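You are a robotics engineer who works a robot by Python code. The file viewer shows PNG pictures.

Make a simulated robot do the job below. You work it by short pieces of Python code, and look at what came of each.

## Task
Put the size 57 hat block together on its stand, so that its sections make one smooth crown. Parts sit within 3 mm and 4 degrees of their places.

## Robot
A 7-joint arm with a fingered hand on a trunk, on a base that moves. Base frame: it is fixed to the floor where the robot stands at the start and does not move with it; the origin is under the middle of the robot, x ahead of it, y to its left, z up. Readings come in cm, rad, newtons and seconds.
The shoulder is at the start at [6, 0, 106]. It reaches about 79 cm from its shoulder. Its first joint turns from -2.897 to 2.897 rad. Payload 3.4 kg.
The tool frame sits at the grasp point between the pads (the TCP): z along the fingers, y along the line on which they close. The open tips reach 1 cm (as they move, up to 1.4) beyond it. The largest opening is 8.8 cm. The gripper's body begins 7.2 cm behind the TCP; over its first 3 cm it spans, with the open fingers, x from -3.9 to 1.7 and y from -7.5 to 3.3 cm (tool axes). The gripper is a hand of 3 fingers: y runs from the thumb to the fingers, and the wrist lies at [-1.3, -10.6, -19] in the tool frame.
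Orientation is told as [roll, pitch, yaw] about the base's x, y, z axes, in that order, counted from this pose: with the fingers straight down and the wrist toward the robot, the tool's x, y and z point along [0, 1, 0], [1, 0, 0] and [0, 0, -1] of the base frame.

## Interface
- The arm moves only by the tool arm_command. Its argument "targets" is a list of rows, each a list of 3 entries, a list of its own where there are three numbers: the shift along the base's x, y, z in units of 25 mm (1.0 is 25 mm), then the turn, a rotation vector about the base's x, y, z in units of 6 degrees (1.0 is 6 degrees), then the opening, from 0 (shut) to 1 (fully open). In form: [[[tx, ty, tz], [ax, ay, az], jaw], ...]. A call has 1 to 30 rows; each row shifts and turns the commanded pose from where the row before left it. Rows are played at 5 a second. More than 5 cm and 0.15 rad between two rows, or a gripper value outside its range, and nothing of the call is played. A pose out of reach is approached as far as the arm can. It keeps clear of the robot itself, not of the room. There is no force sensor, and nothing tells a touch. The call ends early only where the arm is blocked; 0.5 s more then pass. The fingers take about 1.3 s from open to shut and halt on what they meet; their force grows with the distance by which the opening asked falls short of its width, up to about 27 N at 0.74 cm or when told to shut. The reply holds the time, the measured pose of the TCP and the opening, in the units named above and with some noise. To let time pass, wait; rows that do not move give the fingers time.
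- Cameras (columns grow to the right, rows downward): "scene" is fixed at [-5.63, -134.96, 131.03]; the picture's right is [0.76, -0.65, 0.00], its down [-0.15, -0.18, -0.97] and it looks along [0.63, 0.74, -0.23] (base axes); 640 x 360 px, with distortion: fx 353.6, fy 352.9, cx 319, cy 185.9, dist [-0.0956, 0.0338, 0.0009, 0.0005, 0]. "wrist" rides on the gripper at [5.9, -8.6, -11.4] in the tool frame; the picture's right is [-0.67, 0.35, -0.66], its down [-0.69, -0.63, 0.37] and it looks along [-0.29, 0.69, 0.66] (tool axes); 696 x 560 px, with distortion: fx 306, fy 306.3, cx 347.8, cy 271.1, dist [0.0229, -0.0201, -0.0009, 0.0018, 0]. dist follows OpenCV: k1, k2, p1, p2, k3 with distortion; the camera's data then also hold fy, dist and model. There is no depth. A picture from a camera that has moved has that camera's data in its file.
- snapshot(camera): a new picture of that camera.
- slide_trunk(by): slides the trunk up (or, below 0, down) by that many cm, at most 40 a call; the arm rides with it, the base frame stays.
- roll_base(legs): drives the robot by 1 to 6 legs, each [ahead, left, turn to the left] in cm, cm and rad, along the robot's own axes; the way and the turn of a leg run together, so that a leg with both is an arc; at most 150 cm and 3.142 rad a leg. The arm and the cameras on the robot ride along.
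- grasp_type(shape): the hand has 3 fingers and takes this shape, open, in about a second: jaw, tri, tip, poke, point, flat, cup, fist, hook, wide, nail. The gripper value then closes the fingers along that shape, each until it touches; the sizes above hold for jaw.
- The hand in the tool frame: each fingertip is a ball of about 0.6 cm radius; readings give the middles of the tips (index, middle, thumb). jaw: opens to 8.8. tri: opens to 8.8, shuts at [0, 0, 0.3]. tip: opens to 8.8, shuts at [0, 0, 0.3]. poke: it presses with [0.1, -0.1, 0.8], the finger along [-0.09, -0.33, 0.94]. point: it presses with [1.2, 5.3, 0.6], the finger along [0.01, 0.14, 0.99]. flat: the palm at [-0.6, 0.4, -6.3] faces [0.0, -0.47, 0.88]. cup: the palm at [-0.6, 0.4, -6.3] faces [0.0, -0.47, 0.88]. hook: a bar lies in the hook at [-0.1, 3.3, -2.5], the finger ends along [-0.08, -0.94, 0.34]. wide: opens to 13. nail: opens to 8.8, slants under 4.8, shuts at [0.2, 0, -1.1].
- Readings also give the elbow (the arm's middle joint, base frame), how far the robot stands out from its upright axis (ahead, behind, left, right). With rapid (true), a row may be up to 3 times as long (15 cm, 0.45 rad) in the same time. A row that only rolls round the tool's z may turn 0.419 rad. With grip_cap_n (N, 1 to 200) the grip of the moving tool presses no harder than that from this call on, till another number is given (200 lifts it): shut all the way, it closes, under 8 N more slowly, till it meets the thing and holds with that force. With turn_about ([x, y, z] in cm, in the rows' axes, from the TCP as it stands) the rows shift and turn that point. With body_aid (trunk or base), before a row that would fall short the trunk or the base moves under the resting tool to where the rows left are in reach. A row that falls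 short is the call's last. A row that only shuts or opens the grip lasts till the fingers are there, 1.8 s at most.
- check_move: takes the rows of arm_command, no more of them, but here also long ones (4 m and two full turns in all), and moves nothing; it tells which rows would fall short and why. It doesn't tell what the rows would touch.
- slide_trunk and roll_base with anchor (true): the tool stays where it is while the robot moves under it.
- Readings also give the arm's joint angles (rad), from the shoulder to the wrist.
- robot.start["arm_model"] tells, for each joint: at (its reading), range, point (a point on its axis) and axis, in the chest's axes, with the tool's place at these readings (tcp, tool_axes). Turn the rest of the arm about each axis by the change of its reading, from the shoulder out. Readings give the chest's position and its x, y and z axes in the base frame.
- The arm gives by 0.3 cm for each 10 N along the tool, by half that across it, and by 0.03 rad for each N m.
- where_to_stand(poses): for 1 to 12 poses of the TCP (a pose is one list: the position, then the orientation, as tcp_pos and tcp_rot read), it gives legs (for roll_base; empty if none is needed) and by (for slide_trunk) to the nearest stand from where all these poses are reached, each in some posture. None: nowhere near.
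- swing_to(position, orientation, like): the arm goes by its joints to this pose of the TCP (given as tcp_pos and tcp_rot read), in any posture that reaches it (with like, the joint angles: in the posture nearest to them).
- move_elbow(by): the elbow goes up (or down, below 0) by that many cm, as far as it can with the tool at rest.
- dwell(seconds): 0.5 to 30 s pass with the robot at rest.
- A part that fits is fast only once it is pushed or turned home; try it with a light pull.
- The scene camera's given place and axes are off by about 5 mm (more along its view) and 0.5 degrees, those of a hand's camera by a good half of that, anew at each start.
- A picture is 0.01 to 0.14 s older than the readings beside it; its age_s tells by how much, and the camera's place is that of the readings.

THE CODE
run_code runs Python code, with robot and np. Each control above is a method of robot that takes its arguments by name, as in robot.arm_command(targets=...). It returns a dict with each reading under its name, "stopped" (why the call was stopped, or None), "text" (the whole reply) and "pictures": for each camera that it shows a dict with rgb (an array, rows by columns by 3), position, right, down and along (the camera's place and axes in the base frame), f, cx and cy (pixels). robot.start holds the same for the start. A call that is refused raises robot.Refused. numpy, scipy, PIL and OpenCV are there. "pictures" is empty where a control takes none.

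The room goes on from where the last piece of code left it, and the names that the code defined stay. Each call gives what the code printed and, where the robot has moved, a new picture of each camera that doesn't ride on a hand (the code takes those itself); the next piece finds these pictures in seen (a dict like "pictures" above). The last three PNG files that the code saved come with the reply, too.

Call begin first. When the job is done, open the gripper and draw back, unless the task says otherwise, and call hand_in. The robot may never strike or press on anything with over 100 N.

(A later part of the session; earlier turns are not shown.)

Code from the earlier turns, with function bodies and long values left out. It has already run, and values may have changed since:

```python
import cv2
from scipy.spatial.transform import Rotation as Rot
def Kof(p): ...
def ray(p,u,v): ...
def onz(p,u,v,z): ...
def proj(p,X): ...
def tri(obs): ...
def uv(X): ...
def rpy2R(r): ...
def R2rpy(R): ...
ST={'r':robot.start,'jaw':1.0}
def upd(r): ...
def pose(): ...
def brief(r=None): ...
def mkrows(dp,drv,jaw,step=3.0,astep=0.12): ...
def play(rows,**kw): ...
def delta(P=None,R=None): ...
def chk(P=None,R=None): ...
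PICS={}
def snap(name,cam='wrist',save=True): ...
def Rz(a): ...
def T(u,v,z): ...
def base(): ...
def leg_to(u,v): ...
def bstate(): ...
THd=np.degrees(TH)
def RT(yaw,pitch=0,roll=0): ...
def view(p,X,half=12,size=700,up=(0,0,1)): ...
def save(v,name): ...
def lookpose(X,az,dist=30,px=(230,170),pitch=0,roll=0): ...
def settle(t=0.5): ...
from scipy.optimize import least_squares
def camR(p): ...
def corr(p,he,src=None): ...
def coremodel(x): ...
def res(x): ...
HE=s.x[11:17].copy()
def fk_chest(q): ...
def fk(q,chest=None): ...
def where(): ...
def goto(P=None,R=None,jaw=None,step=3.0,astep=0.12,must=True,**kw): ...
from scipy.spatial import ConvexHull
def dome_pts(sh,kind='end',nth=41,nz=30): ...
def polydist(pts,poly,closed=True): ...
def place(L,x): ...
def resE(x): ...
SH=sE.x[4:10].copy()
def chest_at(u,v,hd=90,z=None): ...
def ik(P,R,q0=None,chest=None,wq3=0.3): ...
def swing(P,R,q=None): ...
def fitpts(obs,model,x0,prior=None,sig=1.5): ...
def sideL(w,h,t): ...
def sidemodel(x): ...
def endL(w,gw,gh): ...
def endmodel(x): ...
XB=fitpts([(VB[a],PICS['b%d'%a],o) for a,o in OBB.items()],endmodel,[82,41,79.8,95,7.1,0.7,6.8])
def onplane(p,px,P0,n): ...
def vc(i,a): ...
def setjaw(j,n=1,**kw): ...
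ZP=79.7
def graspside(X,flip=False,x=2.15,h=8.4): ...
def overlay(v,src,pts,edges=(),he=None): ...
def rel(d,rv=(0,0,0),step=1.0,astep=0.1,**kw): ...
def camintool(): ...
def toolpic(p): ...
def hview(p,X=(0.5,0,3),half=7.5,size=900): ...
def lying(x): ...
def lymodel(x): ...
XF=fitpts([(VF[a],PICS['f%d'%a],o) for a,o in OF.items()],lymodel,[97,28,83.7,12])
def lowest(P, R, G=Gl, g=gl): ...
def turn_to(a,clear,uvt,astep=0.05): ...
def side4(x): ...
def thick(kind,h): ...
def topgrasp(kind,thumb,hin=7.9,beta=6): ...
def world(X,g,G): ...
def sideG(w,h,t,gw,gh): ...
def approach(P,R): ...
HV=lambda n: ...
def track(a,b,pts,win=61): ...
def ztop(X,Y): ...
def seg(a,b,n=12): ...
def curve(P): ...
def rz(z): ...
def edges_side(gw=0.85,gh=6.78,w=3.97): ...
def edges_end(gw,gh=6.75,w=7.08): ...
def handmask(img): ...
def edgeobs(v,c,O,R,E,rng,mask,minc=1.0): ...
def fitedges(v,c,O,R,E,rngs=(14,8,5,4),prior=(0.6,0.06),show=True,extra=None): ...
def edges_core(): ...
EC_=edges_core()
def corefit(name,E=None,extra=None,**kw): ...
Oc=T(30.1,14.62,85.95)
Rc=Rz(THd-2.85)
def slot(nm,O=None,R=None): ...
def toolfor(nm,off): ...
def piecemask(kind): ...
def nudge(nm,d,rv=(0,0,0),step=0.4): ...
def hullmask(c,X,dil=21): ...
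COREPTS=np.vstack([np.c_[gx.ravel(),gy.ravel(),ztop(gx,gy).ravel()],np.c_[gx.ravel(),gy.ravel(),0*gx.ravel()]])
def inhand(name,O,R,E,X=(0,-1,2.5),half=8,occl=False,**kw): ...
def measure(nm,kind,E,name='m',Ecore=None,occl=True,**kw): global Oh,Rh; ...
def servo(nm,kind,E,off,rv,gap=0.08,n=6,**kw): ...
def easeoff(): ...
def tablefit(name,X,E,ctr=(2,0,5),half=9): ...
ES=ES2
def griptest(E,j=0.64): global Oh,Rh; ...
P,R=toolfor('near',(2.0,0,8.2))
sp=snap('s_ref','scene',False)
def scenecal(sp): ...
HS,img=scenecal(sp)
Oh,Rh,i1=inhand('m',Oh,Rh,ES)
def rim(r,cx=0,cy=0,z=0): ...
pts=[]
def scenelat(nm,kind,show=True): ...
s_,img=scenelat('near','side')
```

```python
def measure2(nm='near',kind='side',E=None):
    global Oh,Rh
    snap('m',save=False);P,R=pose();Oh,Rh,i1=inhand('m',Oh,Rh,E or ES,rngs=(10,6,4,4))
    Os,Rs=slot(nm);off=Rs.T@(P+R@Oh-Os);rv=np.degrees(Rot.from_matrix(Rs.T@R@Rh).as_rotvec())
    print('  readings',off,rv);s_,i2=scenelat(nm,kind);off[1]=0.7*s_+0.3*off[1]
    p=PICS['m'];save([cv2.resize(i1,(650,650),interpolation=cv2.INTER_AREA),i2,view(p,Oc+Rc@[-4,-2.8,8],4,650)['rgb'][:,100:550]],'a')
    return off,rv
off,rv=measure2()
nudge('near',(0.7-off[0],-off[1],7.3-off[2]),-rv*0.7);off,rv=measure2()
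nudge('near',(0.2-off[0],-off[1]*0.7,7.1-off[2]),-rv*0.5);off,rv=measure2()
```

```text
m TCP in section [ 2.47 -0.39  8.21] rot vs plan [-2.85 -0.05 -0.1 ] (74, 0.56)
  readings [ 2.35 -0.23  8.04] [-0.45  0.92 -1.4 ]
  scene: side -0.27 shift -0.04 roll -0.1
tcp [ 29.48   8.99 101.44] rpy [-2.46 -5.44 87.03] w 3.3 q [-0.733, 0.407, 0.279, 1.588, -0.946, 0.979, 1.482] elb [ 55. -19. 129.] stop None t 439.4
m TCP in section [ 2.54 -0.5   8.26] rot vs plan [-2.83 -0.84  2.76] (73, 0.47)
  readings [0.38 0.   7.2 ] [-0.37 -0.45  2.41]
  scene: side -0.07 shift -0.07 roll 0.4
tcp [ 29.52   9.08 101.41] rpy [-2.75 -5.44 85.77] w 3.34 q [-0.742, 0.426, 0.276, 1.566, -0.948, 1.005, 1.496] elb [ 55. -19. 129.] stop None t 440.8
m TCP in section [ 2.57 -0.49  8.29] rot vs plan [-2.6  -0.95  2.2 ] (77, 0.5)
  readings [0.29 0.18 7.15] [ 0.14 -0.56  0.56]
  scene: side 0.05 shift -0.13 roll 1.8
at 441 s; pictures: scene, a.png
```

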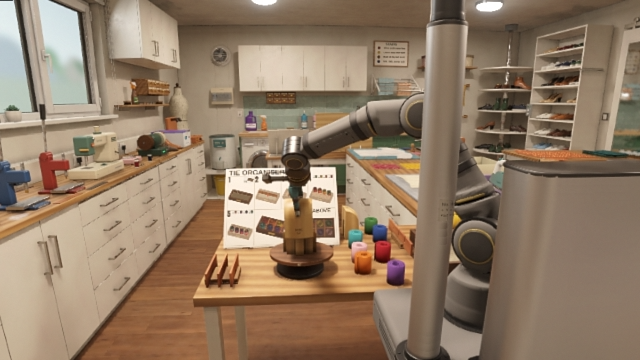

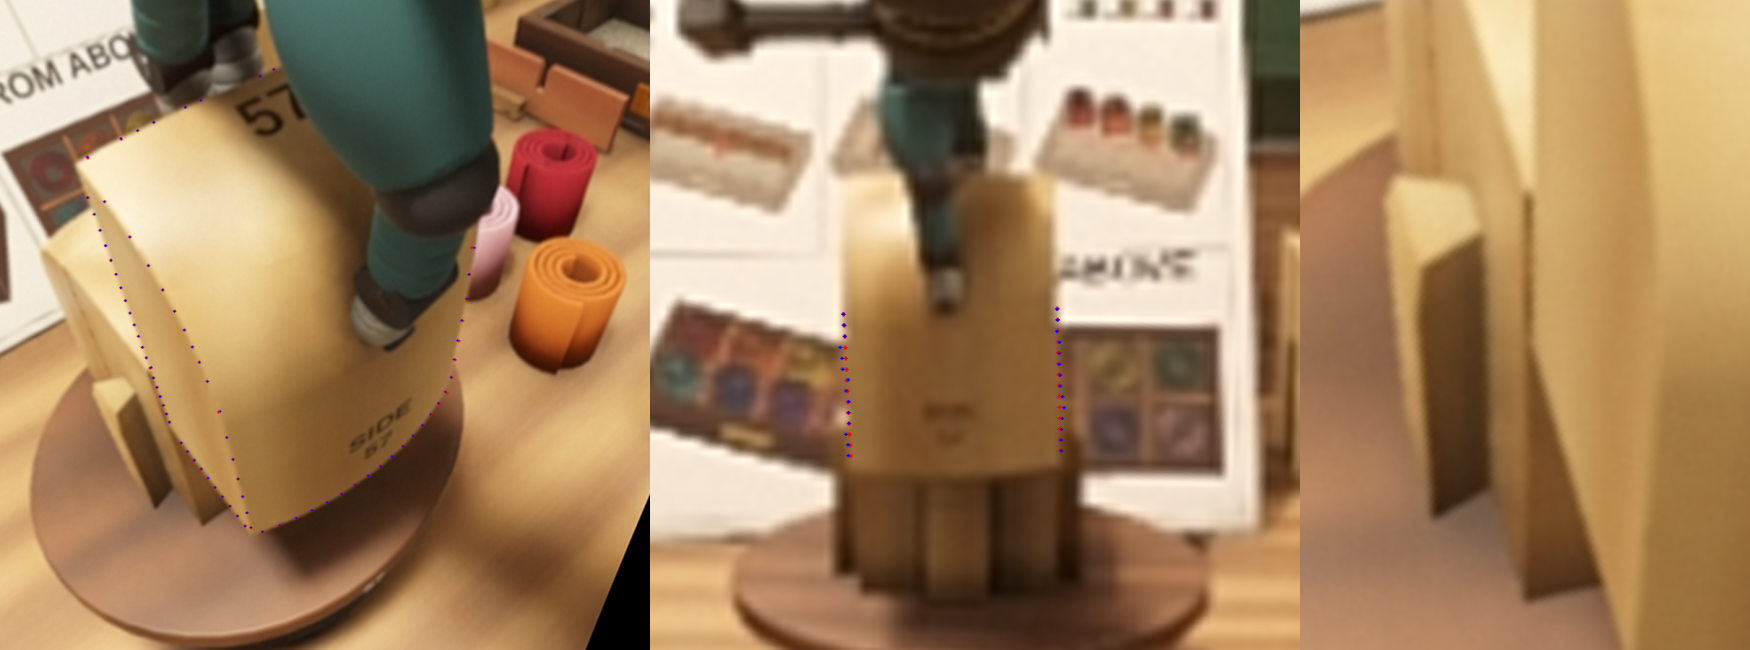

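```python
nudge('near',(-0.22,-0.05,-0.2),(0,0.2,-0.2));off,rv=measure2()
if abs(off[1])<0.16:
    nudge('near',(0,-0.4*off[1],6.1-off[2]),step=0.15);off,rv=measure2()
```

```text
tcp [ 29.33   9.04 101.19] rpy [-2.98 -5.39 85.77] w 3.3 q [-0.742, 0.435, 0.274, 1.559, -0.949, 1.004, 1.496] elb [ 54. -19. 128.] stop None t 442.1
m TCP in section [ 2.39 -0.37  8.21] rot vs plan [-2.3   0.25  0.3 ] (73, 0.51)
  readings [0.36 0.03 7.06] [ 0.68  0.62 -1.33]
  scene: side 0.03 shift 0.0 roll 1.3
tcp [ 29.36   9.27 100.22] rpy [-2.81 -5.39 85.83] w 3.32 q [-0.747, 0.445, 0.267, 1.578, -0.965, 0.984, 1.522] elb [ 54. -18. 128.] stop None t 444.6
m TCP in section [ 2.46 -0.45  8.24] rot vs plan [-2.5  -0.01  1.38] (78, 0.52)
  readings [0.09 0.03 6.05] [ 0.31  0.35 -0.18]
  scene: side -0.01 shift -0.04 roll 0.4
at 445 s; pictures: scene, a.png
```

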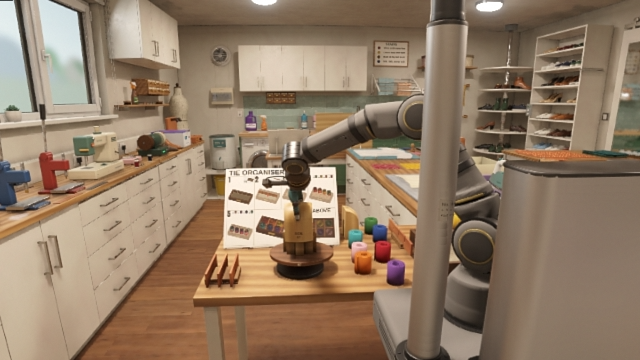

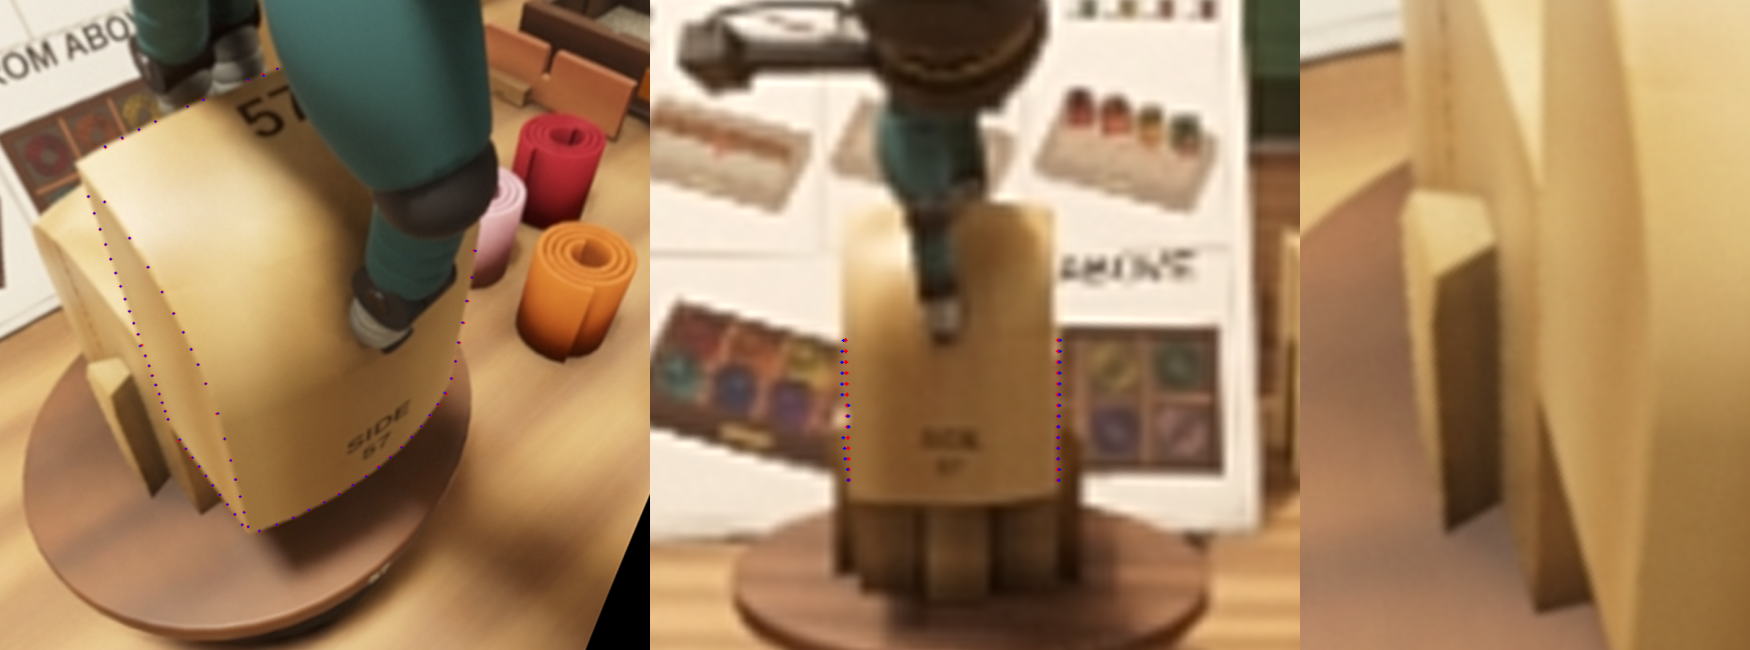

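```python
nudge('near',(0,0,-1.4),step=0.25);off,rv=measure2()
if off[2]<5.0:
    nudge('near',(0,0,3.2-off[2]),step=0.25);off,rv=measure2()
```

```text
tcp [29.52  9.19 98.96] rpy [-2.81 -5.39 85.83] w 3.32 q [-0.754, 0.459, 0.257, 1.6, -0.986, 0.96, 1.559] elb [ 54. -18. 128.] stop None t 446.7
m TCP in section [ 2.56 -0.47  8.33] rot vs plan [-2.56 -0.48  1.63] (81, 0.45)
  readings [0.13 0.19 4.68] [ 0.24 -0.13  0.05]
  scene: side -0.01 shift -0.2 roll 0.5
tcp [29.37  9.32 97.27] rpy [-2.92 -5.44 85.77] w 3.32 q [-0.763, 0.482, 0.244, 1.621, -1.014, 0.934, 1.6] elb [ 53. -18. 128.] stop None t 448.9
m TCP in section [ 2.44 -0.44  8.25] rot vs plan [-2.39  0.62  1.86] (79, 0.51)
  readings [-0.03  0.04  3.12] [0.54 1.02 0.24]
  scene: side 0.01 shift -0.04 roll 0.6
at 449 s; pictures: scene, a.png
```

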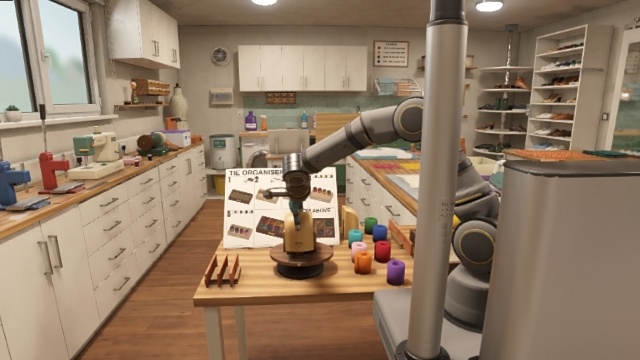

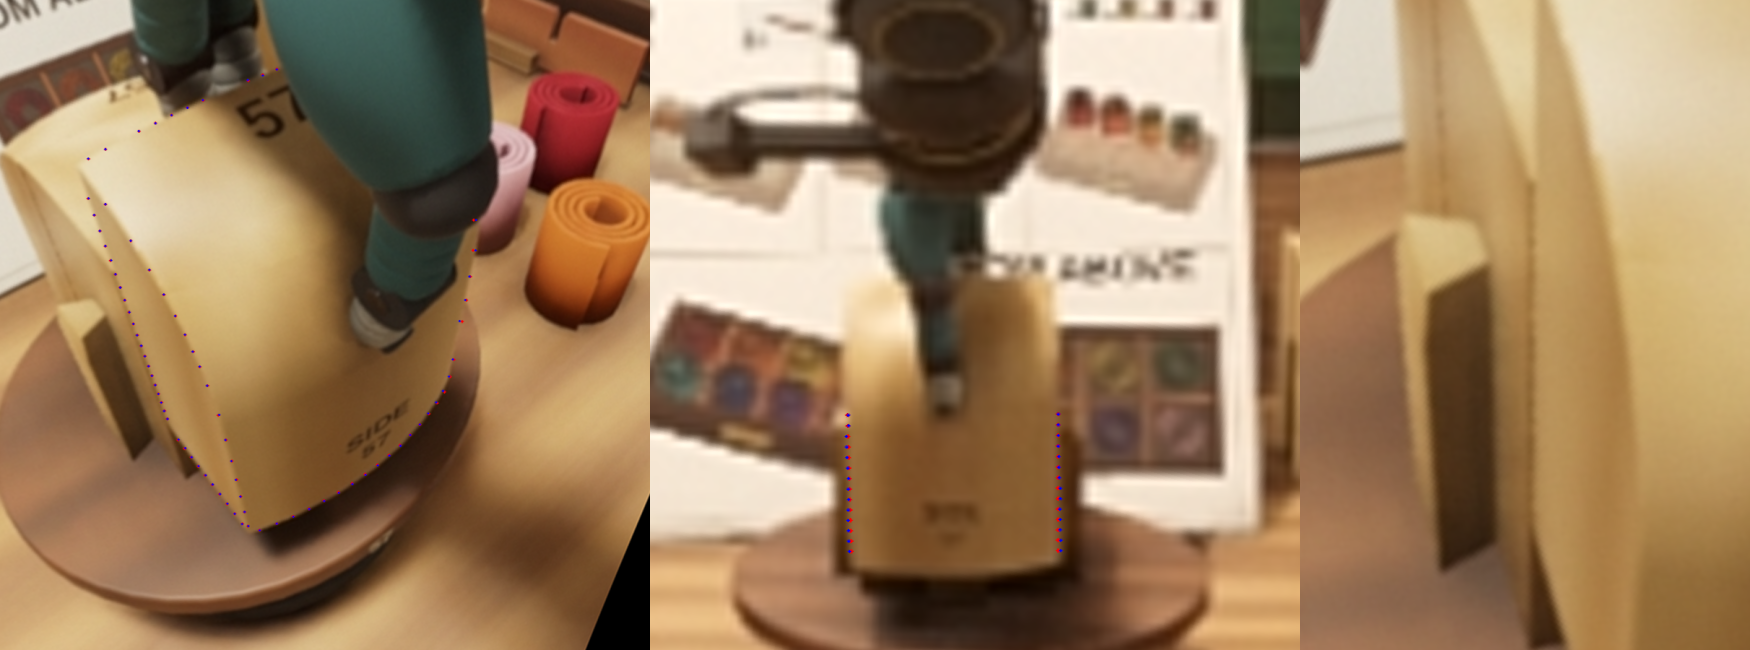

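```python
easeoff()
rel((0,0,8),step=1.5)
vs=[]
for az in (120,160):
    P,R=lookpose(Oc+[0,0,5],az,28);P[2]+=3;goto(P,R);settle();where();vs.append(view(snap('z%d'%az,save=False),Oc+[0,0,5],11,800))
save(vs,'b')
```

```text
w 3.85 [[0.48, 2.54, 0.31], [-0.85, 2.63, 0.34], [-0.01, -2.86, 0.31]]
w 4.04 [[0.48, 2.54, 0.31], [-0.85, 2.63, 0.34], [0.01, -2.9, 0.29]]
w 4.12 [[0.5, 2.61, 0.29], [-0.87, 2.6, 0.25], [0.01, -2.9, 0.29]]
w 4.19 [[0.5, 2.61, 0.29], [-0.8, 2.54, 0.41], [0.01, -2.9, 0.29]]
w 5.74 [[0.51, 3.43, 0.34], [-0.94, 3.48, 0.32], [-0.07, -3.52, 0.3]]
w 6.63 [[0.53, 3.87, 0.37], [-0.9, 3.98, 0.22], [0.02, -4.02, 0.3]]
tcp [29.46  9.21 97.29] rpy [-2.81 -5.5  85.71] w 6.63 q [-0.763, 0.483, 0.244, 1.62, -1.012, 0.934, 1.6] elb [ 53. -18. 128.] stop None t 454.7
tcp [ 43.51   7.56 102.7 ] rpy [  0.23  -0.11 105.14] w 6.63 q [-0.405, -0.068, 0.168, 2.096, -0.344, 0.51, 0.55] elb [ 63. -27. 132.] stop None t 458.7
tcp [ 44.42  17.47 102.35] rpy [  0.11   0.   145.64] w 6.63 q [-0.138, 0.353, 0.141, 1.588, 0.536, 0.77, -1.031] elb [ 62. -17. 129.] stop None t 461.0
at 461 s; pictures: scene, a.png, b.png
```

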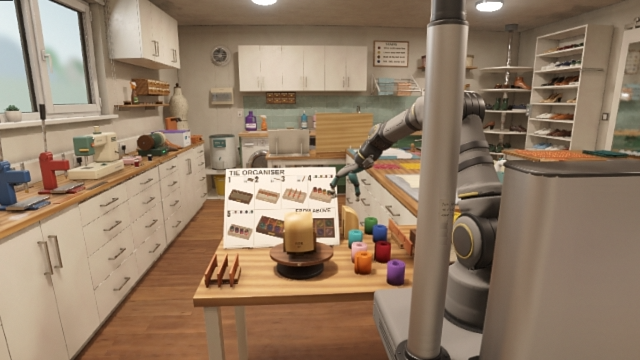

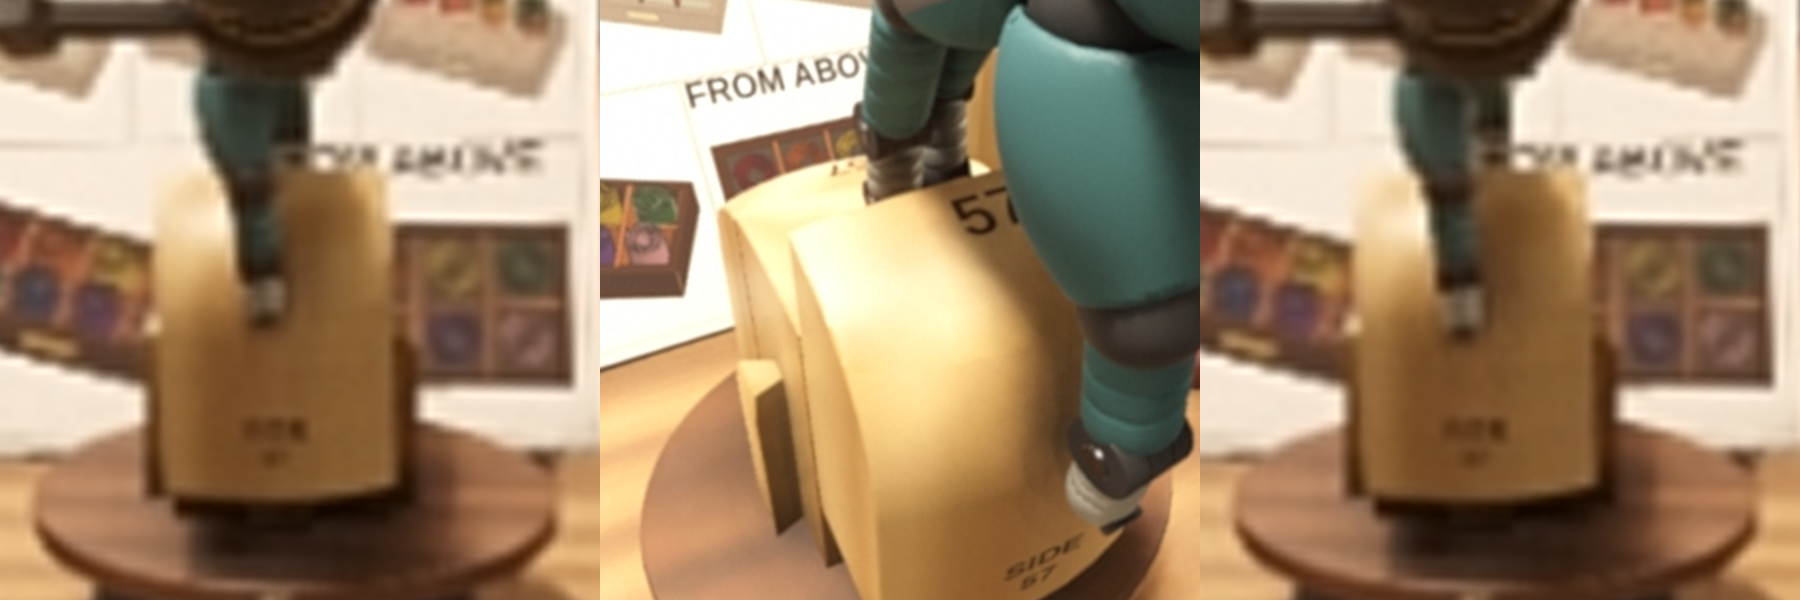

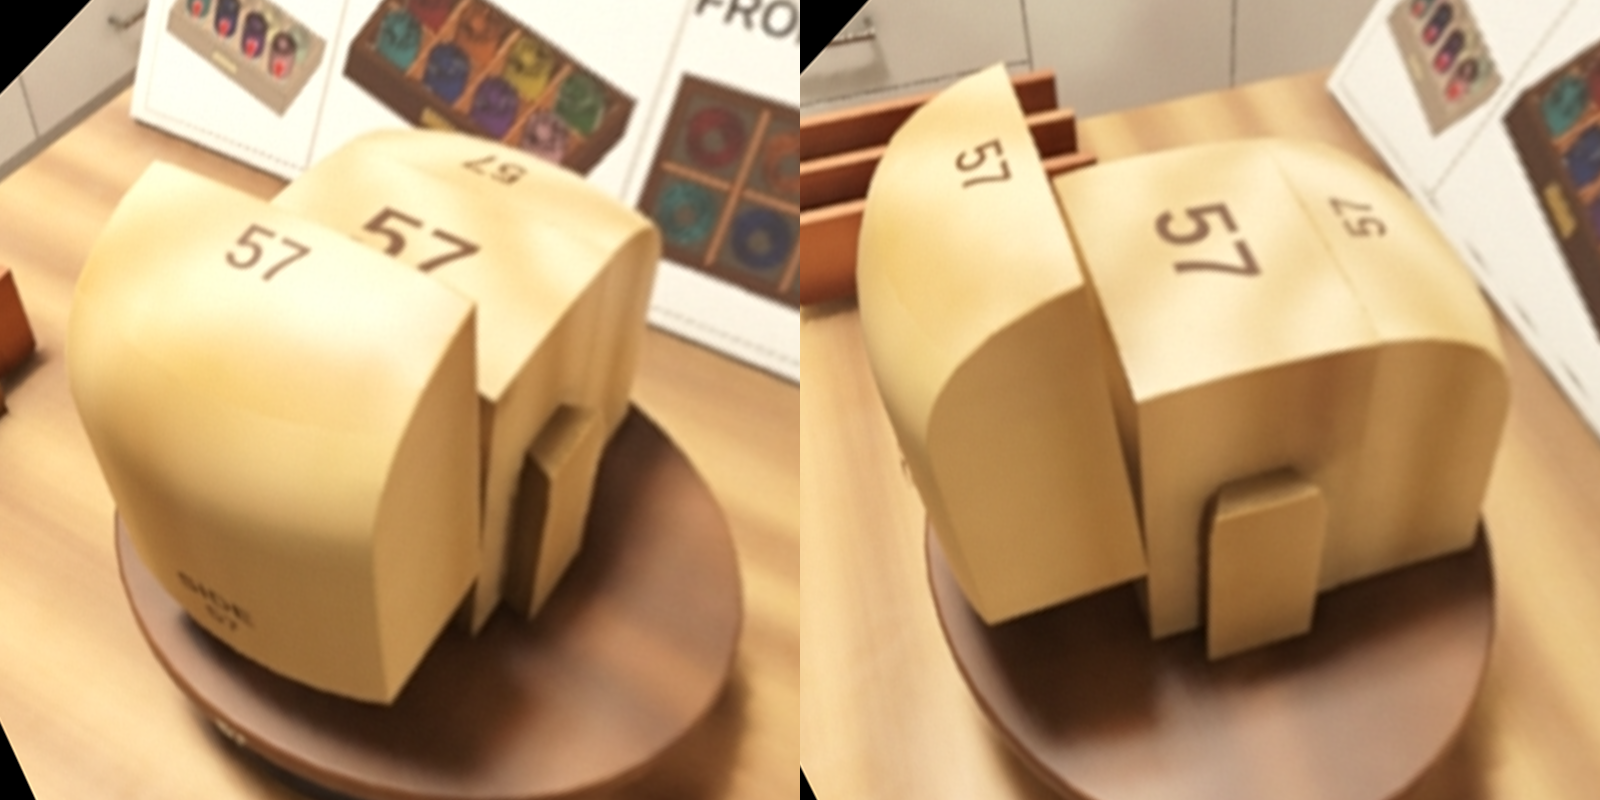

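```python
Os,Rs=slot('near')
for n in('z120','z160'):
    p=PICS[n];v=view(p,Oc+[0,0,6],11,800);c=corr(v,HE,p)
    O,R,img,st=fitedges(v,c,Os+[0,0,3.0],Rs@Rot.from_euler('y',3.5,degrees=True).as_matrix(),[e for e in ES],rngs=(18,10,5,4))
    print(Rs.T@(O-Os),np.degrees(Rot.from_matrix(Rs.T@R).as_rotvec()),'top',Rs.T@(O+R@[0.8,0,10.45]-Os),st)
goto(T(36,10,108),RT(100));where()
upd(robot.grasp_type(shape='poke'));ST['jaw']=1;print(ST['r']['fingertips'],ST['r']['gripper_width'])
PK=np.array([0.1,-0.1,0.8]);RP=RT(100)
def pokeat(X,step=1.0): return goto(X-RP@PK,RP,step=step)
pokeat(Os+Rs@[1.4,0,15.0],1.5);settle();where();print(ST['r']['fingertips'])
save([view(snap('m',save=False),Os+[0,0,11],9,700),view(snap('s','scene',False),Oc+[0,0,11],13,700)],'a')
```

```text
[0.18 0.31 3.54] [1.54 4.   0.76] top [ 1.71  0.05 13.91] (79, 0.86)
[0.17 0.57 4.35] [-1.45  4.33  0.37] top [ 1.76  0.84 14.71] (59, 0.43)
tcp [ 36.03  10.15 107.76] rpy [ -0.34  -0.06 100.09] w 6.63 q [-0.771, 0.143, -0.042, 1.686, -0.45, 0.794, 0.777] elb [ 59. -23. 132.] stop None t 462.9
[[0.11, 0.6, 0.42], [-0.81, -0.32, -3.52], [0.94, 0.23, -3.23]] 0.01
tcp [ 30.06  10.39 101.85] rpy [-0.11 -0.11 99.98] w 0.01 q [-0.86, 0.356, -0.035, 1.6, -0.56, 0.726, 0.986] elb [ 55. -20. 130.] stop None t 466.9
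[[0.2, 0.12, 0.31], [-0.8, -0.31, -3.99], [0.42, -0.27, -3.39]]
at 467 s; pictures: scene, a.png
```

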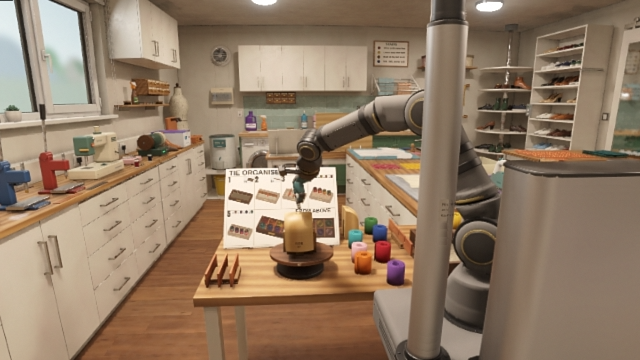

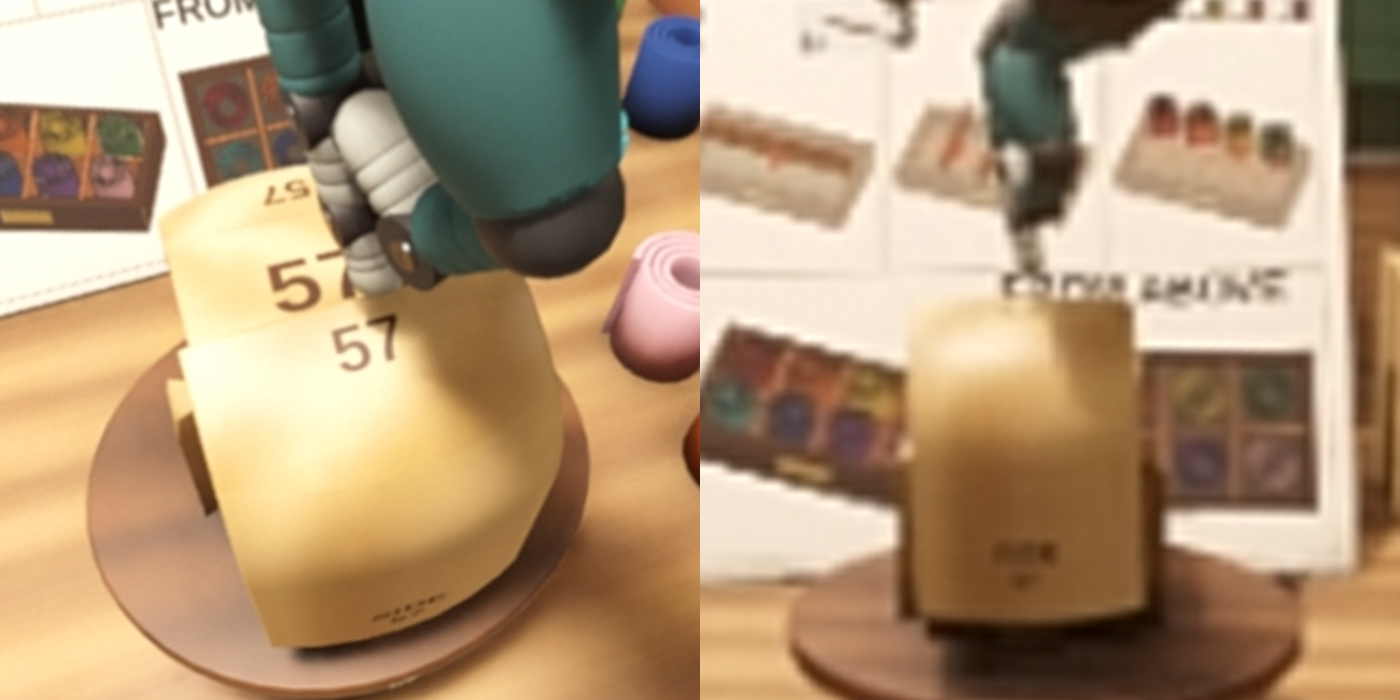

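```python
def tipslot(nm):
    Os,Rs=slot(nm);P,R=pose();return Rs.T@(P+R@PK-Os)
def sv(): return view(snap('s','scene',False),Oc+[0,0,9],11,450)
ims=[]
for d in ((0.15,0,-1.2),(-0.15,0,-0.5),(-0.25,0,-0.5),(-0.15,0,-0.5)):
    nudge('near',d,step=0.2);print(tipslot('near'));ims.append(sv())
save(ims,'a')
```

```text
tcp [ 30.06  10.24 100.55] rpy [-0.06 -0.06 99.64] w 0.01 q [-0.874, 0.367, -0.044, 1.627, -0.583, 0.7, 1.025] elb [ 55. -20. 129.] stop None t 469.3
[ 1.71  0.1  13.8 ]
tcp [ 30.01  10.32 100.1 ] rpy [-0.06 -0.06 99.64] w 0.01 q [-0.874, 0.375, -0.047, 1.63, -0.59, 0.686, 1.033] elb [ 55. -20. 129.] stop None t 471.0
[ 1.64  0.05 13.35]
tcp [30.   10.67 99.61] rpy [-0.06 -0.06 99.64] w 0.01 q [-0.871, 0.389, -0.049, 1.627, -0.59, 0.675, 1.033] elb [ 55. -20. 129.] stop None t 472.5
[ 1.29  0.02 12.86]
tcp [30.03 10.99 99.24] rpy [-0.06 -0.06 99.64] w 0.01 q [-0.869, 0.4, -0.052, 1.627, -0.595, 0.665, 1.038] elb [ 55. -20. 129.] stop None t 474.2
[ 0.97  0.04 12.49]
at 474 s; pictures: scene, a.png
```

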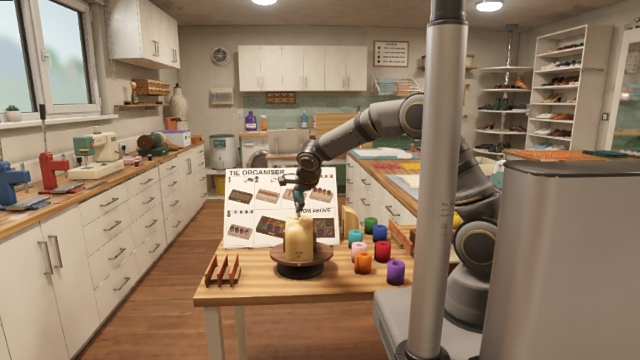

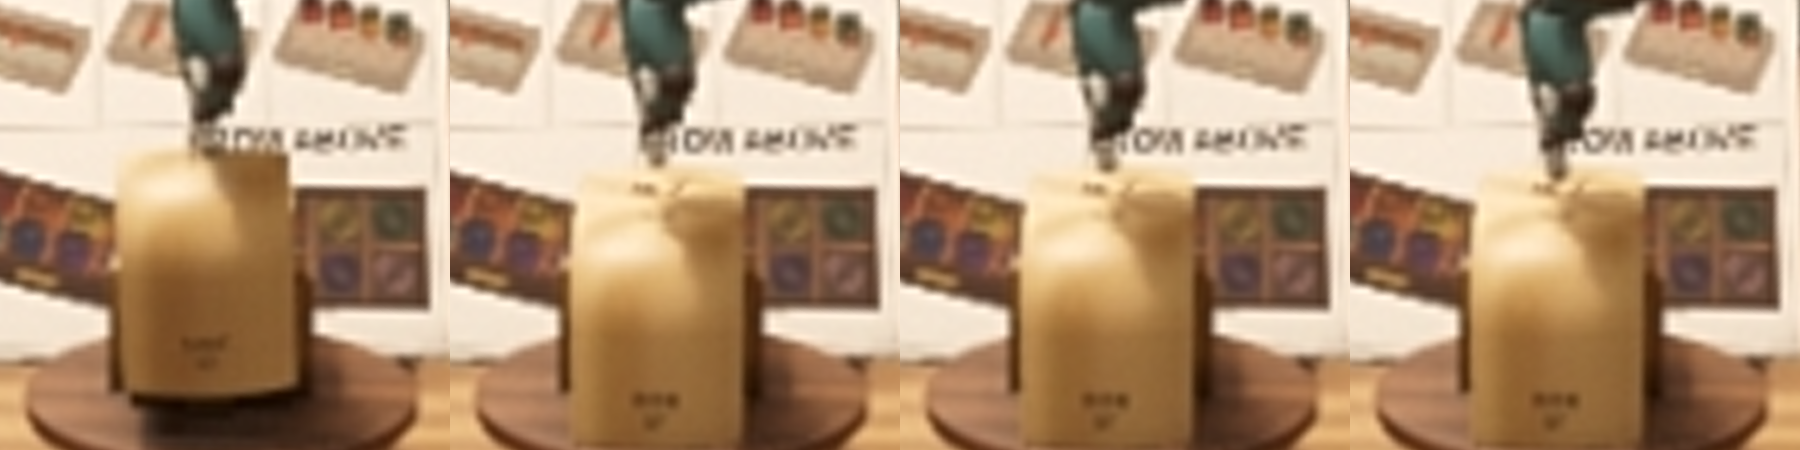

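```python
rel((0,0,7),step=1.5)
upd(robot.grasp_type(shape='jaw'));setjaw(0.9)
vs=[]
for az in (120,165):
    P,R=lookpose(Oc+[0,0,5],az,27);P[2]+=3;goto(P,R);settle();where();vs.append(view(snap('z%d'%az,save=False),Oc+[0,0,5],11,800))
save(vs,'b')
goto(T(60,18,106),RT(100));where()
upd(robot.roll_base(legs=[leg_to(76,-30)]));bstate();where()
EB=edges_end(0.625,6.72,7.05);XB=np.r_[XB[:4]];XB[2]=ZP
ims=[];xs=[]
for az in (60,90,115):
    P,R=lookpose(T(84,42,85),az,27);P[2]+=3
    goto(P,R);settle();where();snap('c%d'%az,save=False);x,im=tablefit('c%d'%az,XB,EB,half=10);xs.append(x);ims.append(im)
save(ims,'a');print(np.mean(xs,0),XB)
```

```text
w 7.89 [[0.55, 4.19, 0.43], [-0.94, 4.55, 0.28], [0.1, -4.51, 0.25]]
tcp [ 42.92   8.18 102.15] rpy [  0.11  -0.23 105.94] w 7.81 q [-0.658, -0.028, -0.077, 2.075, -0.379, 0.494, 0.574] elb [ 63. -26. 132.] stop None t 479.5
tcp [ 43.99  18.82 101.35] rpy [  0.23   0.   150.4 ] w 7.81 q [-0.237, 0.449, 0.007, 1.484, 0.63, 0.843, -1.159] elb [ 61. -14. 128.] stop None t 482.1
tcp [ 60.03  18.   105.8 ] rpy [ -0.     0.06 100.21] w 7.81 q [-0.3, 0.098, -0.276, 1.81, 0.206, 0.609, -0.283] elb [ 63. -23. 132.] stop None t 484.1
base uv [ 76.01 -30.45] hd 89.3805174099297 [58.9, 27.2, 27.0, 26.1] None
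tcp [ 71.55  22.5  105.88] rpy [ -0.23   0.17 100.38] w 7.81 q [-0.302, 0.098, -0.274, 1.808, 0.202, 0.611, -0.281] elb [ 75. -18. 132.] stop None t 485.5
tcp [84.8  27.52 95.69] rpy [ 0.34 -0.11 45.84] w 7.81 q [-0.466, 0.548, -0.654, 1.658, -0.18, 0.534, 0.866] elb [ 71.  -9. 127.] stop None t 488.0
c60 [84.33 41.92 79.49] [ 0.51  0.05 98.74] (100, 0.51)
tcp [91.96 29.77 95.68] rpy [ 0.06  0.   75.46] w 7.81 q [0.297, 0.55, -0.026, 1.52, 0.131, 0.429, -0.166] elb [ 81.  -8. 127.] stop None t 490.9
c90 [84.22 41.9  79.4 ] [ 0.29  0.17 98.56] (99, 0.5)
tcp [96.3  34.29 95.65] rpy [ -0.4   -0.06 100.55] w 7.81 q [0.585, 0.909, 0.286, 0.951, 0.211, 0.782, -0.771] elb [ 88.  -5. 119.] stop None t 492.7
c115 [84.19 41.96 79.38] [ 0.05  0.35 98.41] (98, 0.49)
[84.24 41.93 79.42 98.57] [84.24 41.74 79.7  98.81]
at 493 s; pictures: scene, b.png, a.png
```

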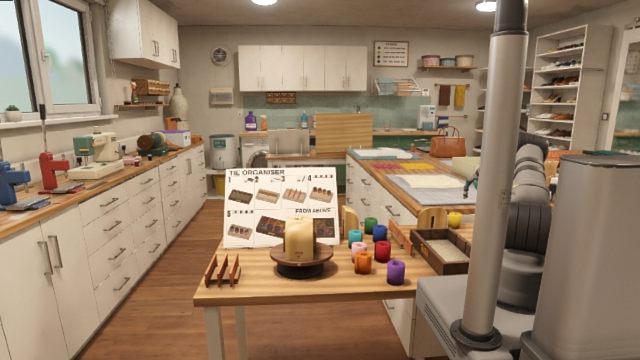

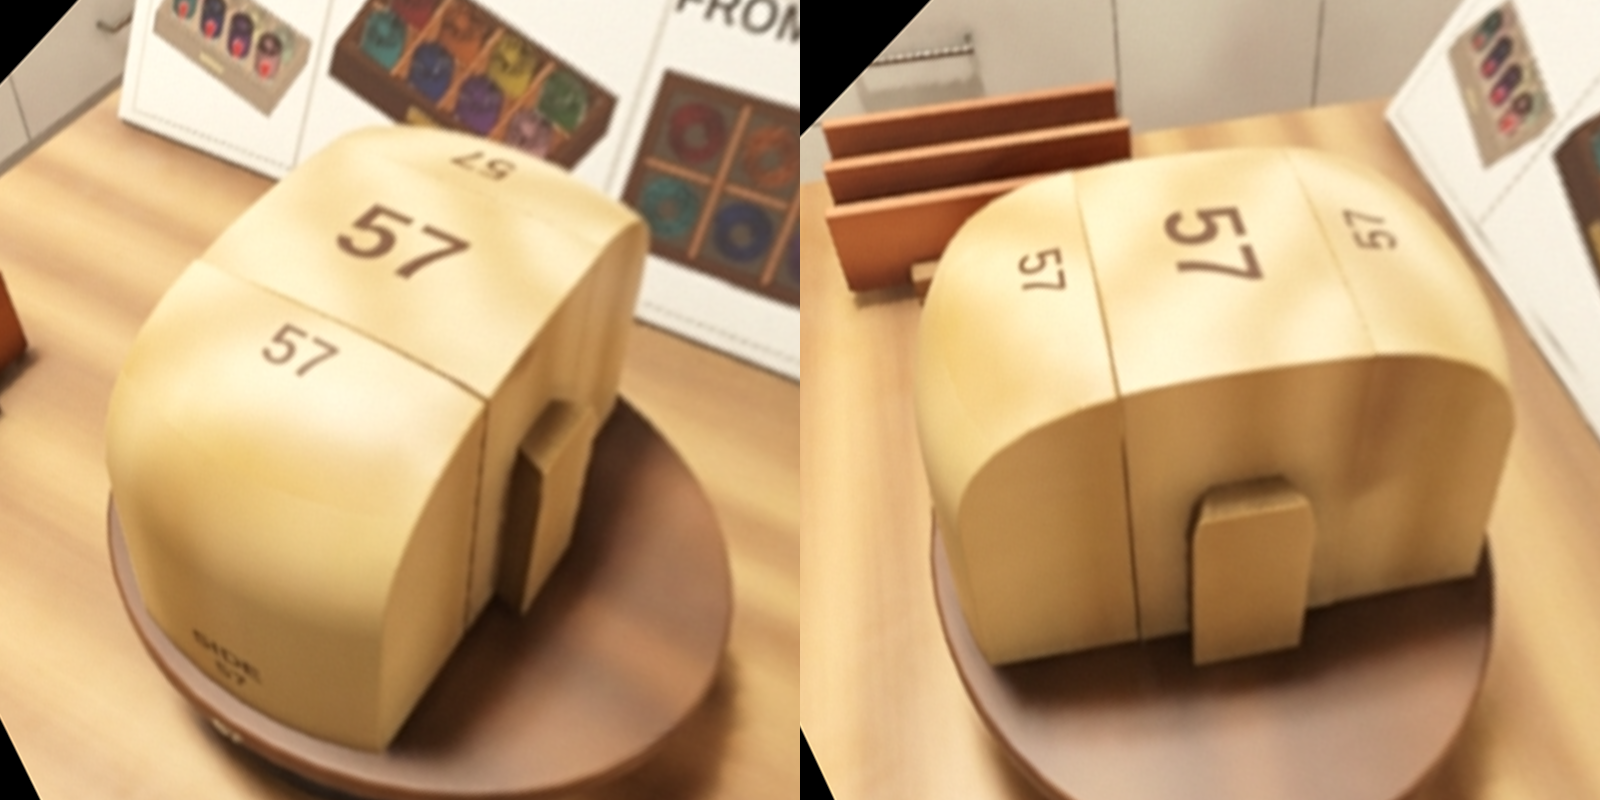

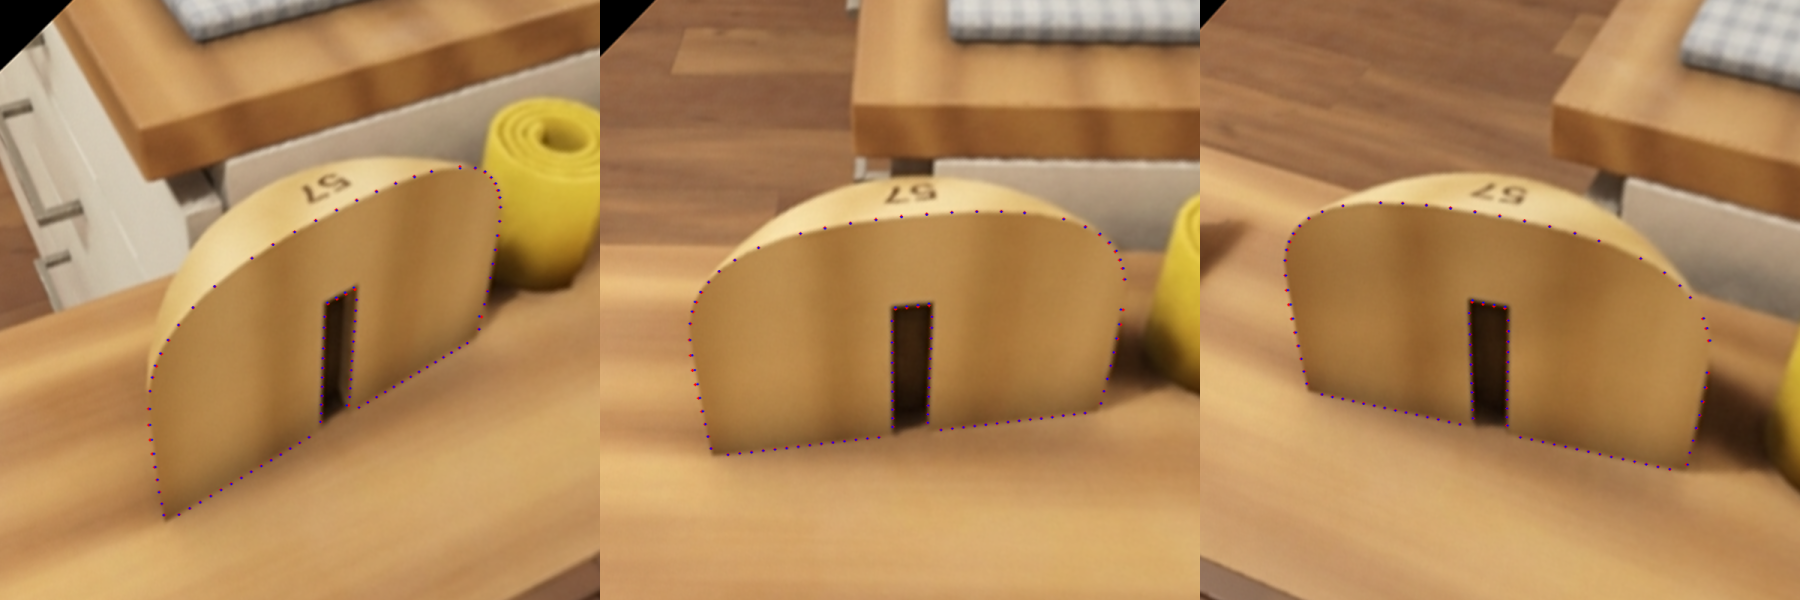

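```python
EB=edges_end(0.625,6.68,6.98);XB=np.array([84.25,41.72,ZP,98.6])
ims=[]
for n in('c60','c90','c115'):
    p=PICS[n];v=view(p,T(84,43,85),10,600);c=corr(v,HE,p);q=proj(c,place(dome_pts(SH)[0],XB));img=np.ascontiguousarray(v['rgb'].copy())
    cv2.polylines(img,[(q[ConvexHull(q).vertices]*8).astype('i4')],True,(255,0,0),1,cv2.LINE_AA,3);ims.append(img)
save(ims,'b')
g,G,wd=topgrasp('end','inner',7.75,6);print(g,wd);P,R=world(XB,g,G);print(ik(P,R),ik(P+[0,0,12],R))
setjaw(0.9);goto(T(88,32,102),RT(98));print(chk(P+[0,0,8],R))
```

```text
[2.72 0.1  7.68] 5.420000000000029
(array([ 0.15,  1.42, -0.1 ,  0.24,  0.3 ,  0.92, -0.4 ]), 2.48, 2.6) (array([ 0.15,  1.23, -0.07,  0.24,  0.25,  1.09, -0.35]), 3.41, 3.7)
w 7.81 [[0.48, 4.18, 0.55], [-0.94, 4.55, 0.28], [-0.01, -4.58, 0.2]]
would fall short: row 1 (row 1: the arm is stretched; short by 4.9 cm and 0.035 rad; no clear posture reaches the last pose from here; it does with the base 10.0 cm ahead and 0.0 to the left; it does with the tool turned by [0.471, -0.244, 0.0] rad about the base axes; with body_aid the robot looks for a place from which the rows are in reach)
fingertips at the last pose, as now bent (base frame): [[118.4, -57.0, 94.5], [119.9, -57.3, 94.6], [114.9, -65.0, 95.8]]
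at 494 s; pictures: scene, b.png
```

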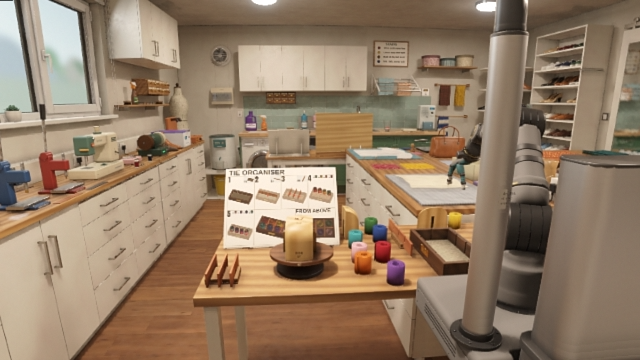

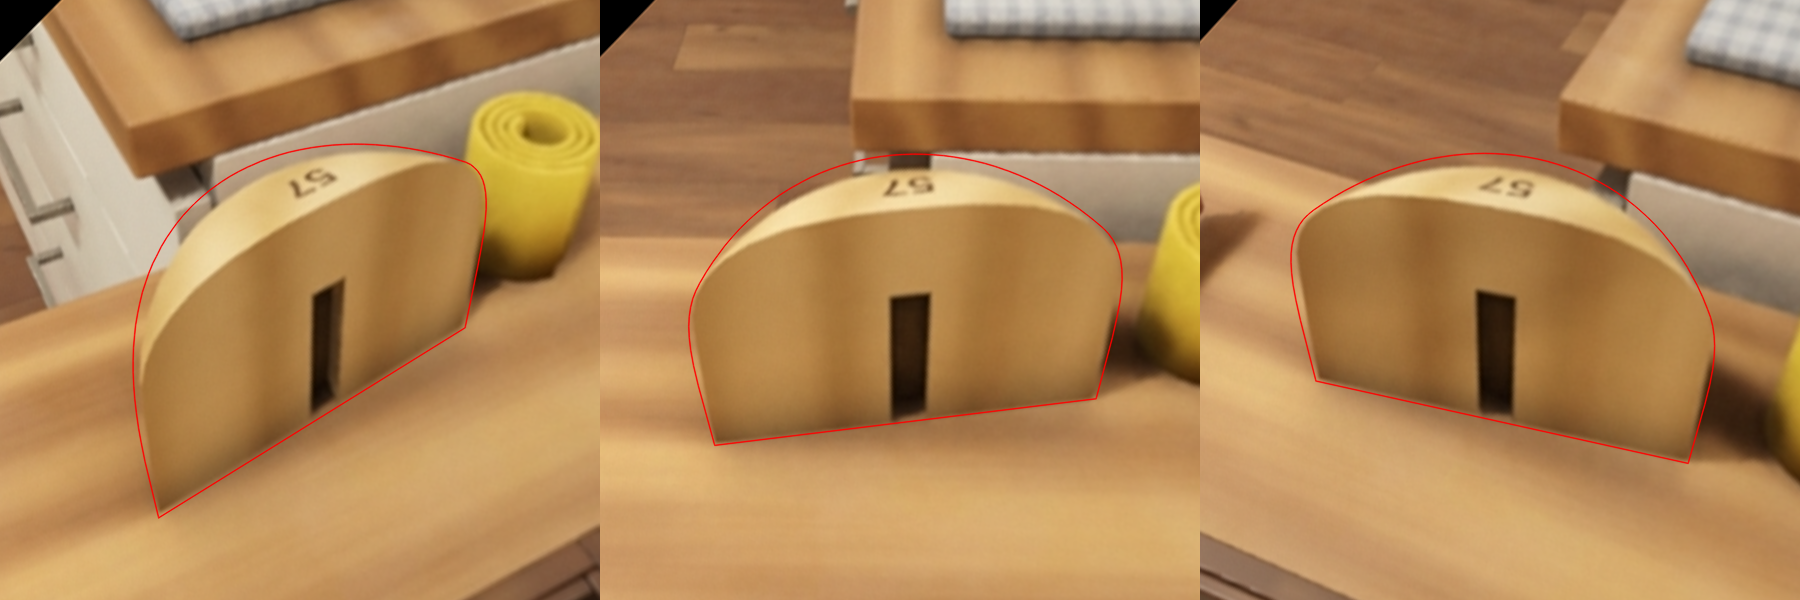

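```python
SHF=SH.copy()
def silerr(a):
    sh=SHF.copy();sh[0]=a;out=[]
    for n in('c60','c90','c115'):
        x,_=FITB[n];p=PICS[n];v=VBB[n];c=corr(v,HE,p);q=proj(c,place(dome_pts(sh)[0],x));H=q[ConvexHull(q).vertices]
        out+=list(polydist(SB[n],H))
    return np.array(out)
FITB={n:tablefit(n,XB,EB,half=10) for n in('c60','c90','c115')}
VBB={n:view(PICS[n],T(84,43,85),10,600) for n in FITB}
SB={'c60':[(146,330),(160,278),(200,219),(250,180),(300,160),(350,152),(400,153)],'c90':[(170,214),(230,184),(310,170),(380,177),(440,199)],'c115':[(180,178),(270,166),(350,175),(410,203)]}
sa=least_squares(lambda x:silerr(x[0]),[9.2]);print(sa.x,sa.fun.round(1))
SHB=SHF.copy();SHB[0]=sa.x[0]
goto(T(84,22,104),RT(98))
upd(robot.roll_base(legs=[leg_to(70,-31)]));upd(robot.roll_base(legs=[leg_to(70,-22.5)]));bstate();where()
SH=SHB;g,G,wd=topgrasp('end','inner',7.8,6);SH=SHF;print(g,wd);P,R=world(XB,g,G);print(ik(P,R),ik(P+[0,0,10],R));print(chk(P+[0,0,8],R))
```

```text
c60 [84.26 41.82 79.65] [ 0.31 -0.23 98.59] (100, 0.51)
c90 [84.21 41.76 79.6 ] [ 0.22 -0.29 98.5 ] (99, 0.49)
c115 [84.24 41.84 79.58] [ 0.13 -0.1  98.49] (99, 0.48)
[8.95] [ 2.1  0.2  0.2 -1.1 -1.4 -0.7  0.1 -0.6  0.4  1.8  2.1  3.1 -4.5 -0.1 -1.4 -0. ]
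base uv [ 70.54 -22.24] hd 89.60970052798201 [58.3, 28.0, 27.2, 27.1] None
tcp [ 78.13  29.23 103.99] rpy [-0.17  0.29 97.97] w 7.81 q [0.574, 0.148, 0.323, 1.815, 0.34, 0.618, -0.637] elb [ 74. -10. 131.] stop None t 498.5
[2.31 0.1  7.78] 4.600000000000047
(array([ 0.29,  1.06,  0.01,  0.89,  0.32,  0.72, -0.64]), 0.0, 0.0) (array([ 0.29,  0.96,  0.01,  0.74,  0.27,  0.96, -0.54]), 0.0, 0.0)
every row is in reach
fingertips at the last pose, as now bent (base frame): [[118.3, -57.3, 94.4], [119.7, -57.6, 94.5], [114.8, -65.3, 95.6]]
at 498 s; pictures: scene
```

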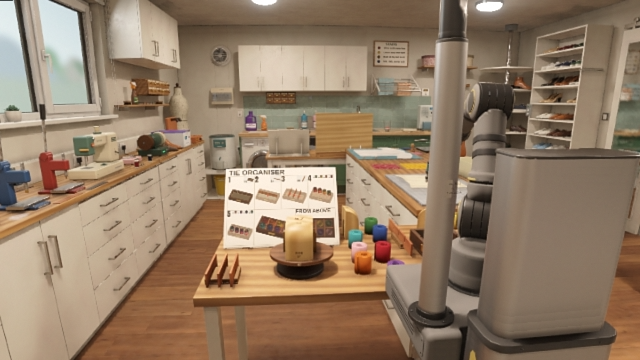

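```python
def sideface_t(name,O,R,s):
    """thickness and height of one flat side face (s=+1/-1) from its own outline"""
    p=PICS[name];v=view(p,O+R@[2,s*4,5],8,900);c=corr(v,HE,p)
    O,R,img,st=fitedges(v,c,O,R,[e for e in ES if not(len(e[0])==16)],rngs=(20,10,5,4),prior=(0.3,0.012))
    E=[(*seg((4.2,s*3.97,0.3),(4.15,s*3.97,4.5),14),[np.tile([0,s*1.,0],(14,1))])]
    P_,Q,N=edgeobs(v,c,O,R,E,14,handmask(v['rgb']),0.5)
    if len(P_)<4: return None
    L=np.array([R.T@(onplane(c,q,O+R[:,1]*s*3.97,R[:,1])-O) for q in Q])
    return round(float(np.median(L[:,0])),2),round(float(np.std(L[:,0])),2),len(L),st
def PRof(X): return T(*X[:3]),Rz(THd+X[3])
D0=[98.76,25.87,79.7,-118.28];D1=[99.78,26.02,79.7,-73.67];D2=[101.1,24.43,79.7,185.65]
for n,X,s_ in(('d130',D0,1),('n120',D2,1),('n150',D2,1),('d10',D0,-1),('n50',D1,-1)): print('D',n,s_,sideface_t(n,*PRof(X),s_))
for n in('f0','f45','f100'): print('D',n,-1,sideface_t(n,*lying(XF),-1))
for n,s_ in(('d130',1),('e140',1),('d10',-1),('c50',-1),('d55',-1)): print('C',n,s_,sideface_t(n,*PRof([98.5,38.95,79.7,-93.3]),s_))
for n in('z120','z165'):
    print('near(C) +y',sideface_t(n,*slot('near'),1),'far(D) -y',sideface_t(n,*slot('far'),-1))
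```

```text
D d130 1 (4.11, 0.12, 13, (41, 0.48))
D n120 1 (4.06, 0.04, 14, (111, 0.48))
D n150 1 (4.03, 0.05, 14, (95, 0.05))
D d10 -1 (4.35, 0.07, 14, (42, 0.07))
D n50 -1 (4.4, 0.04, 14, (41, 0.43))
D f0 -1 (4.23, 0.03, 14, (100, 0.44))
D f45 -1 (4.34, 0.04, 14, (30, 0.05))
D f100 -1 (4.33, 0.04, 14, (30, 0.03))
C d130 1 (4.17, 0.03, 14, (48, 0.48))
C e140 1 (4.2, 0.06, 14, (48, 0.48))
C d10 -1 (4.41, 0.16, 5, (35, 0.49))
C c50 -1 (3.94, 0.28, 14, (45, 0.11))
C d55 -1 (4.17, 0.3, 14, (48, 0.48))
near(C) +y (4.05, 0.05, 10, (46, 0.74)) far(D) -y (4.14, 0.31, 14, (43, 0.93))
near(C) +y (4.39, 0.05, 9, (44, 0.65)) far(D) -y (4.34, 0.06, 13, (47, 0.48))
at 498 s; pictures: none, as the robot has not moved
```

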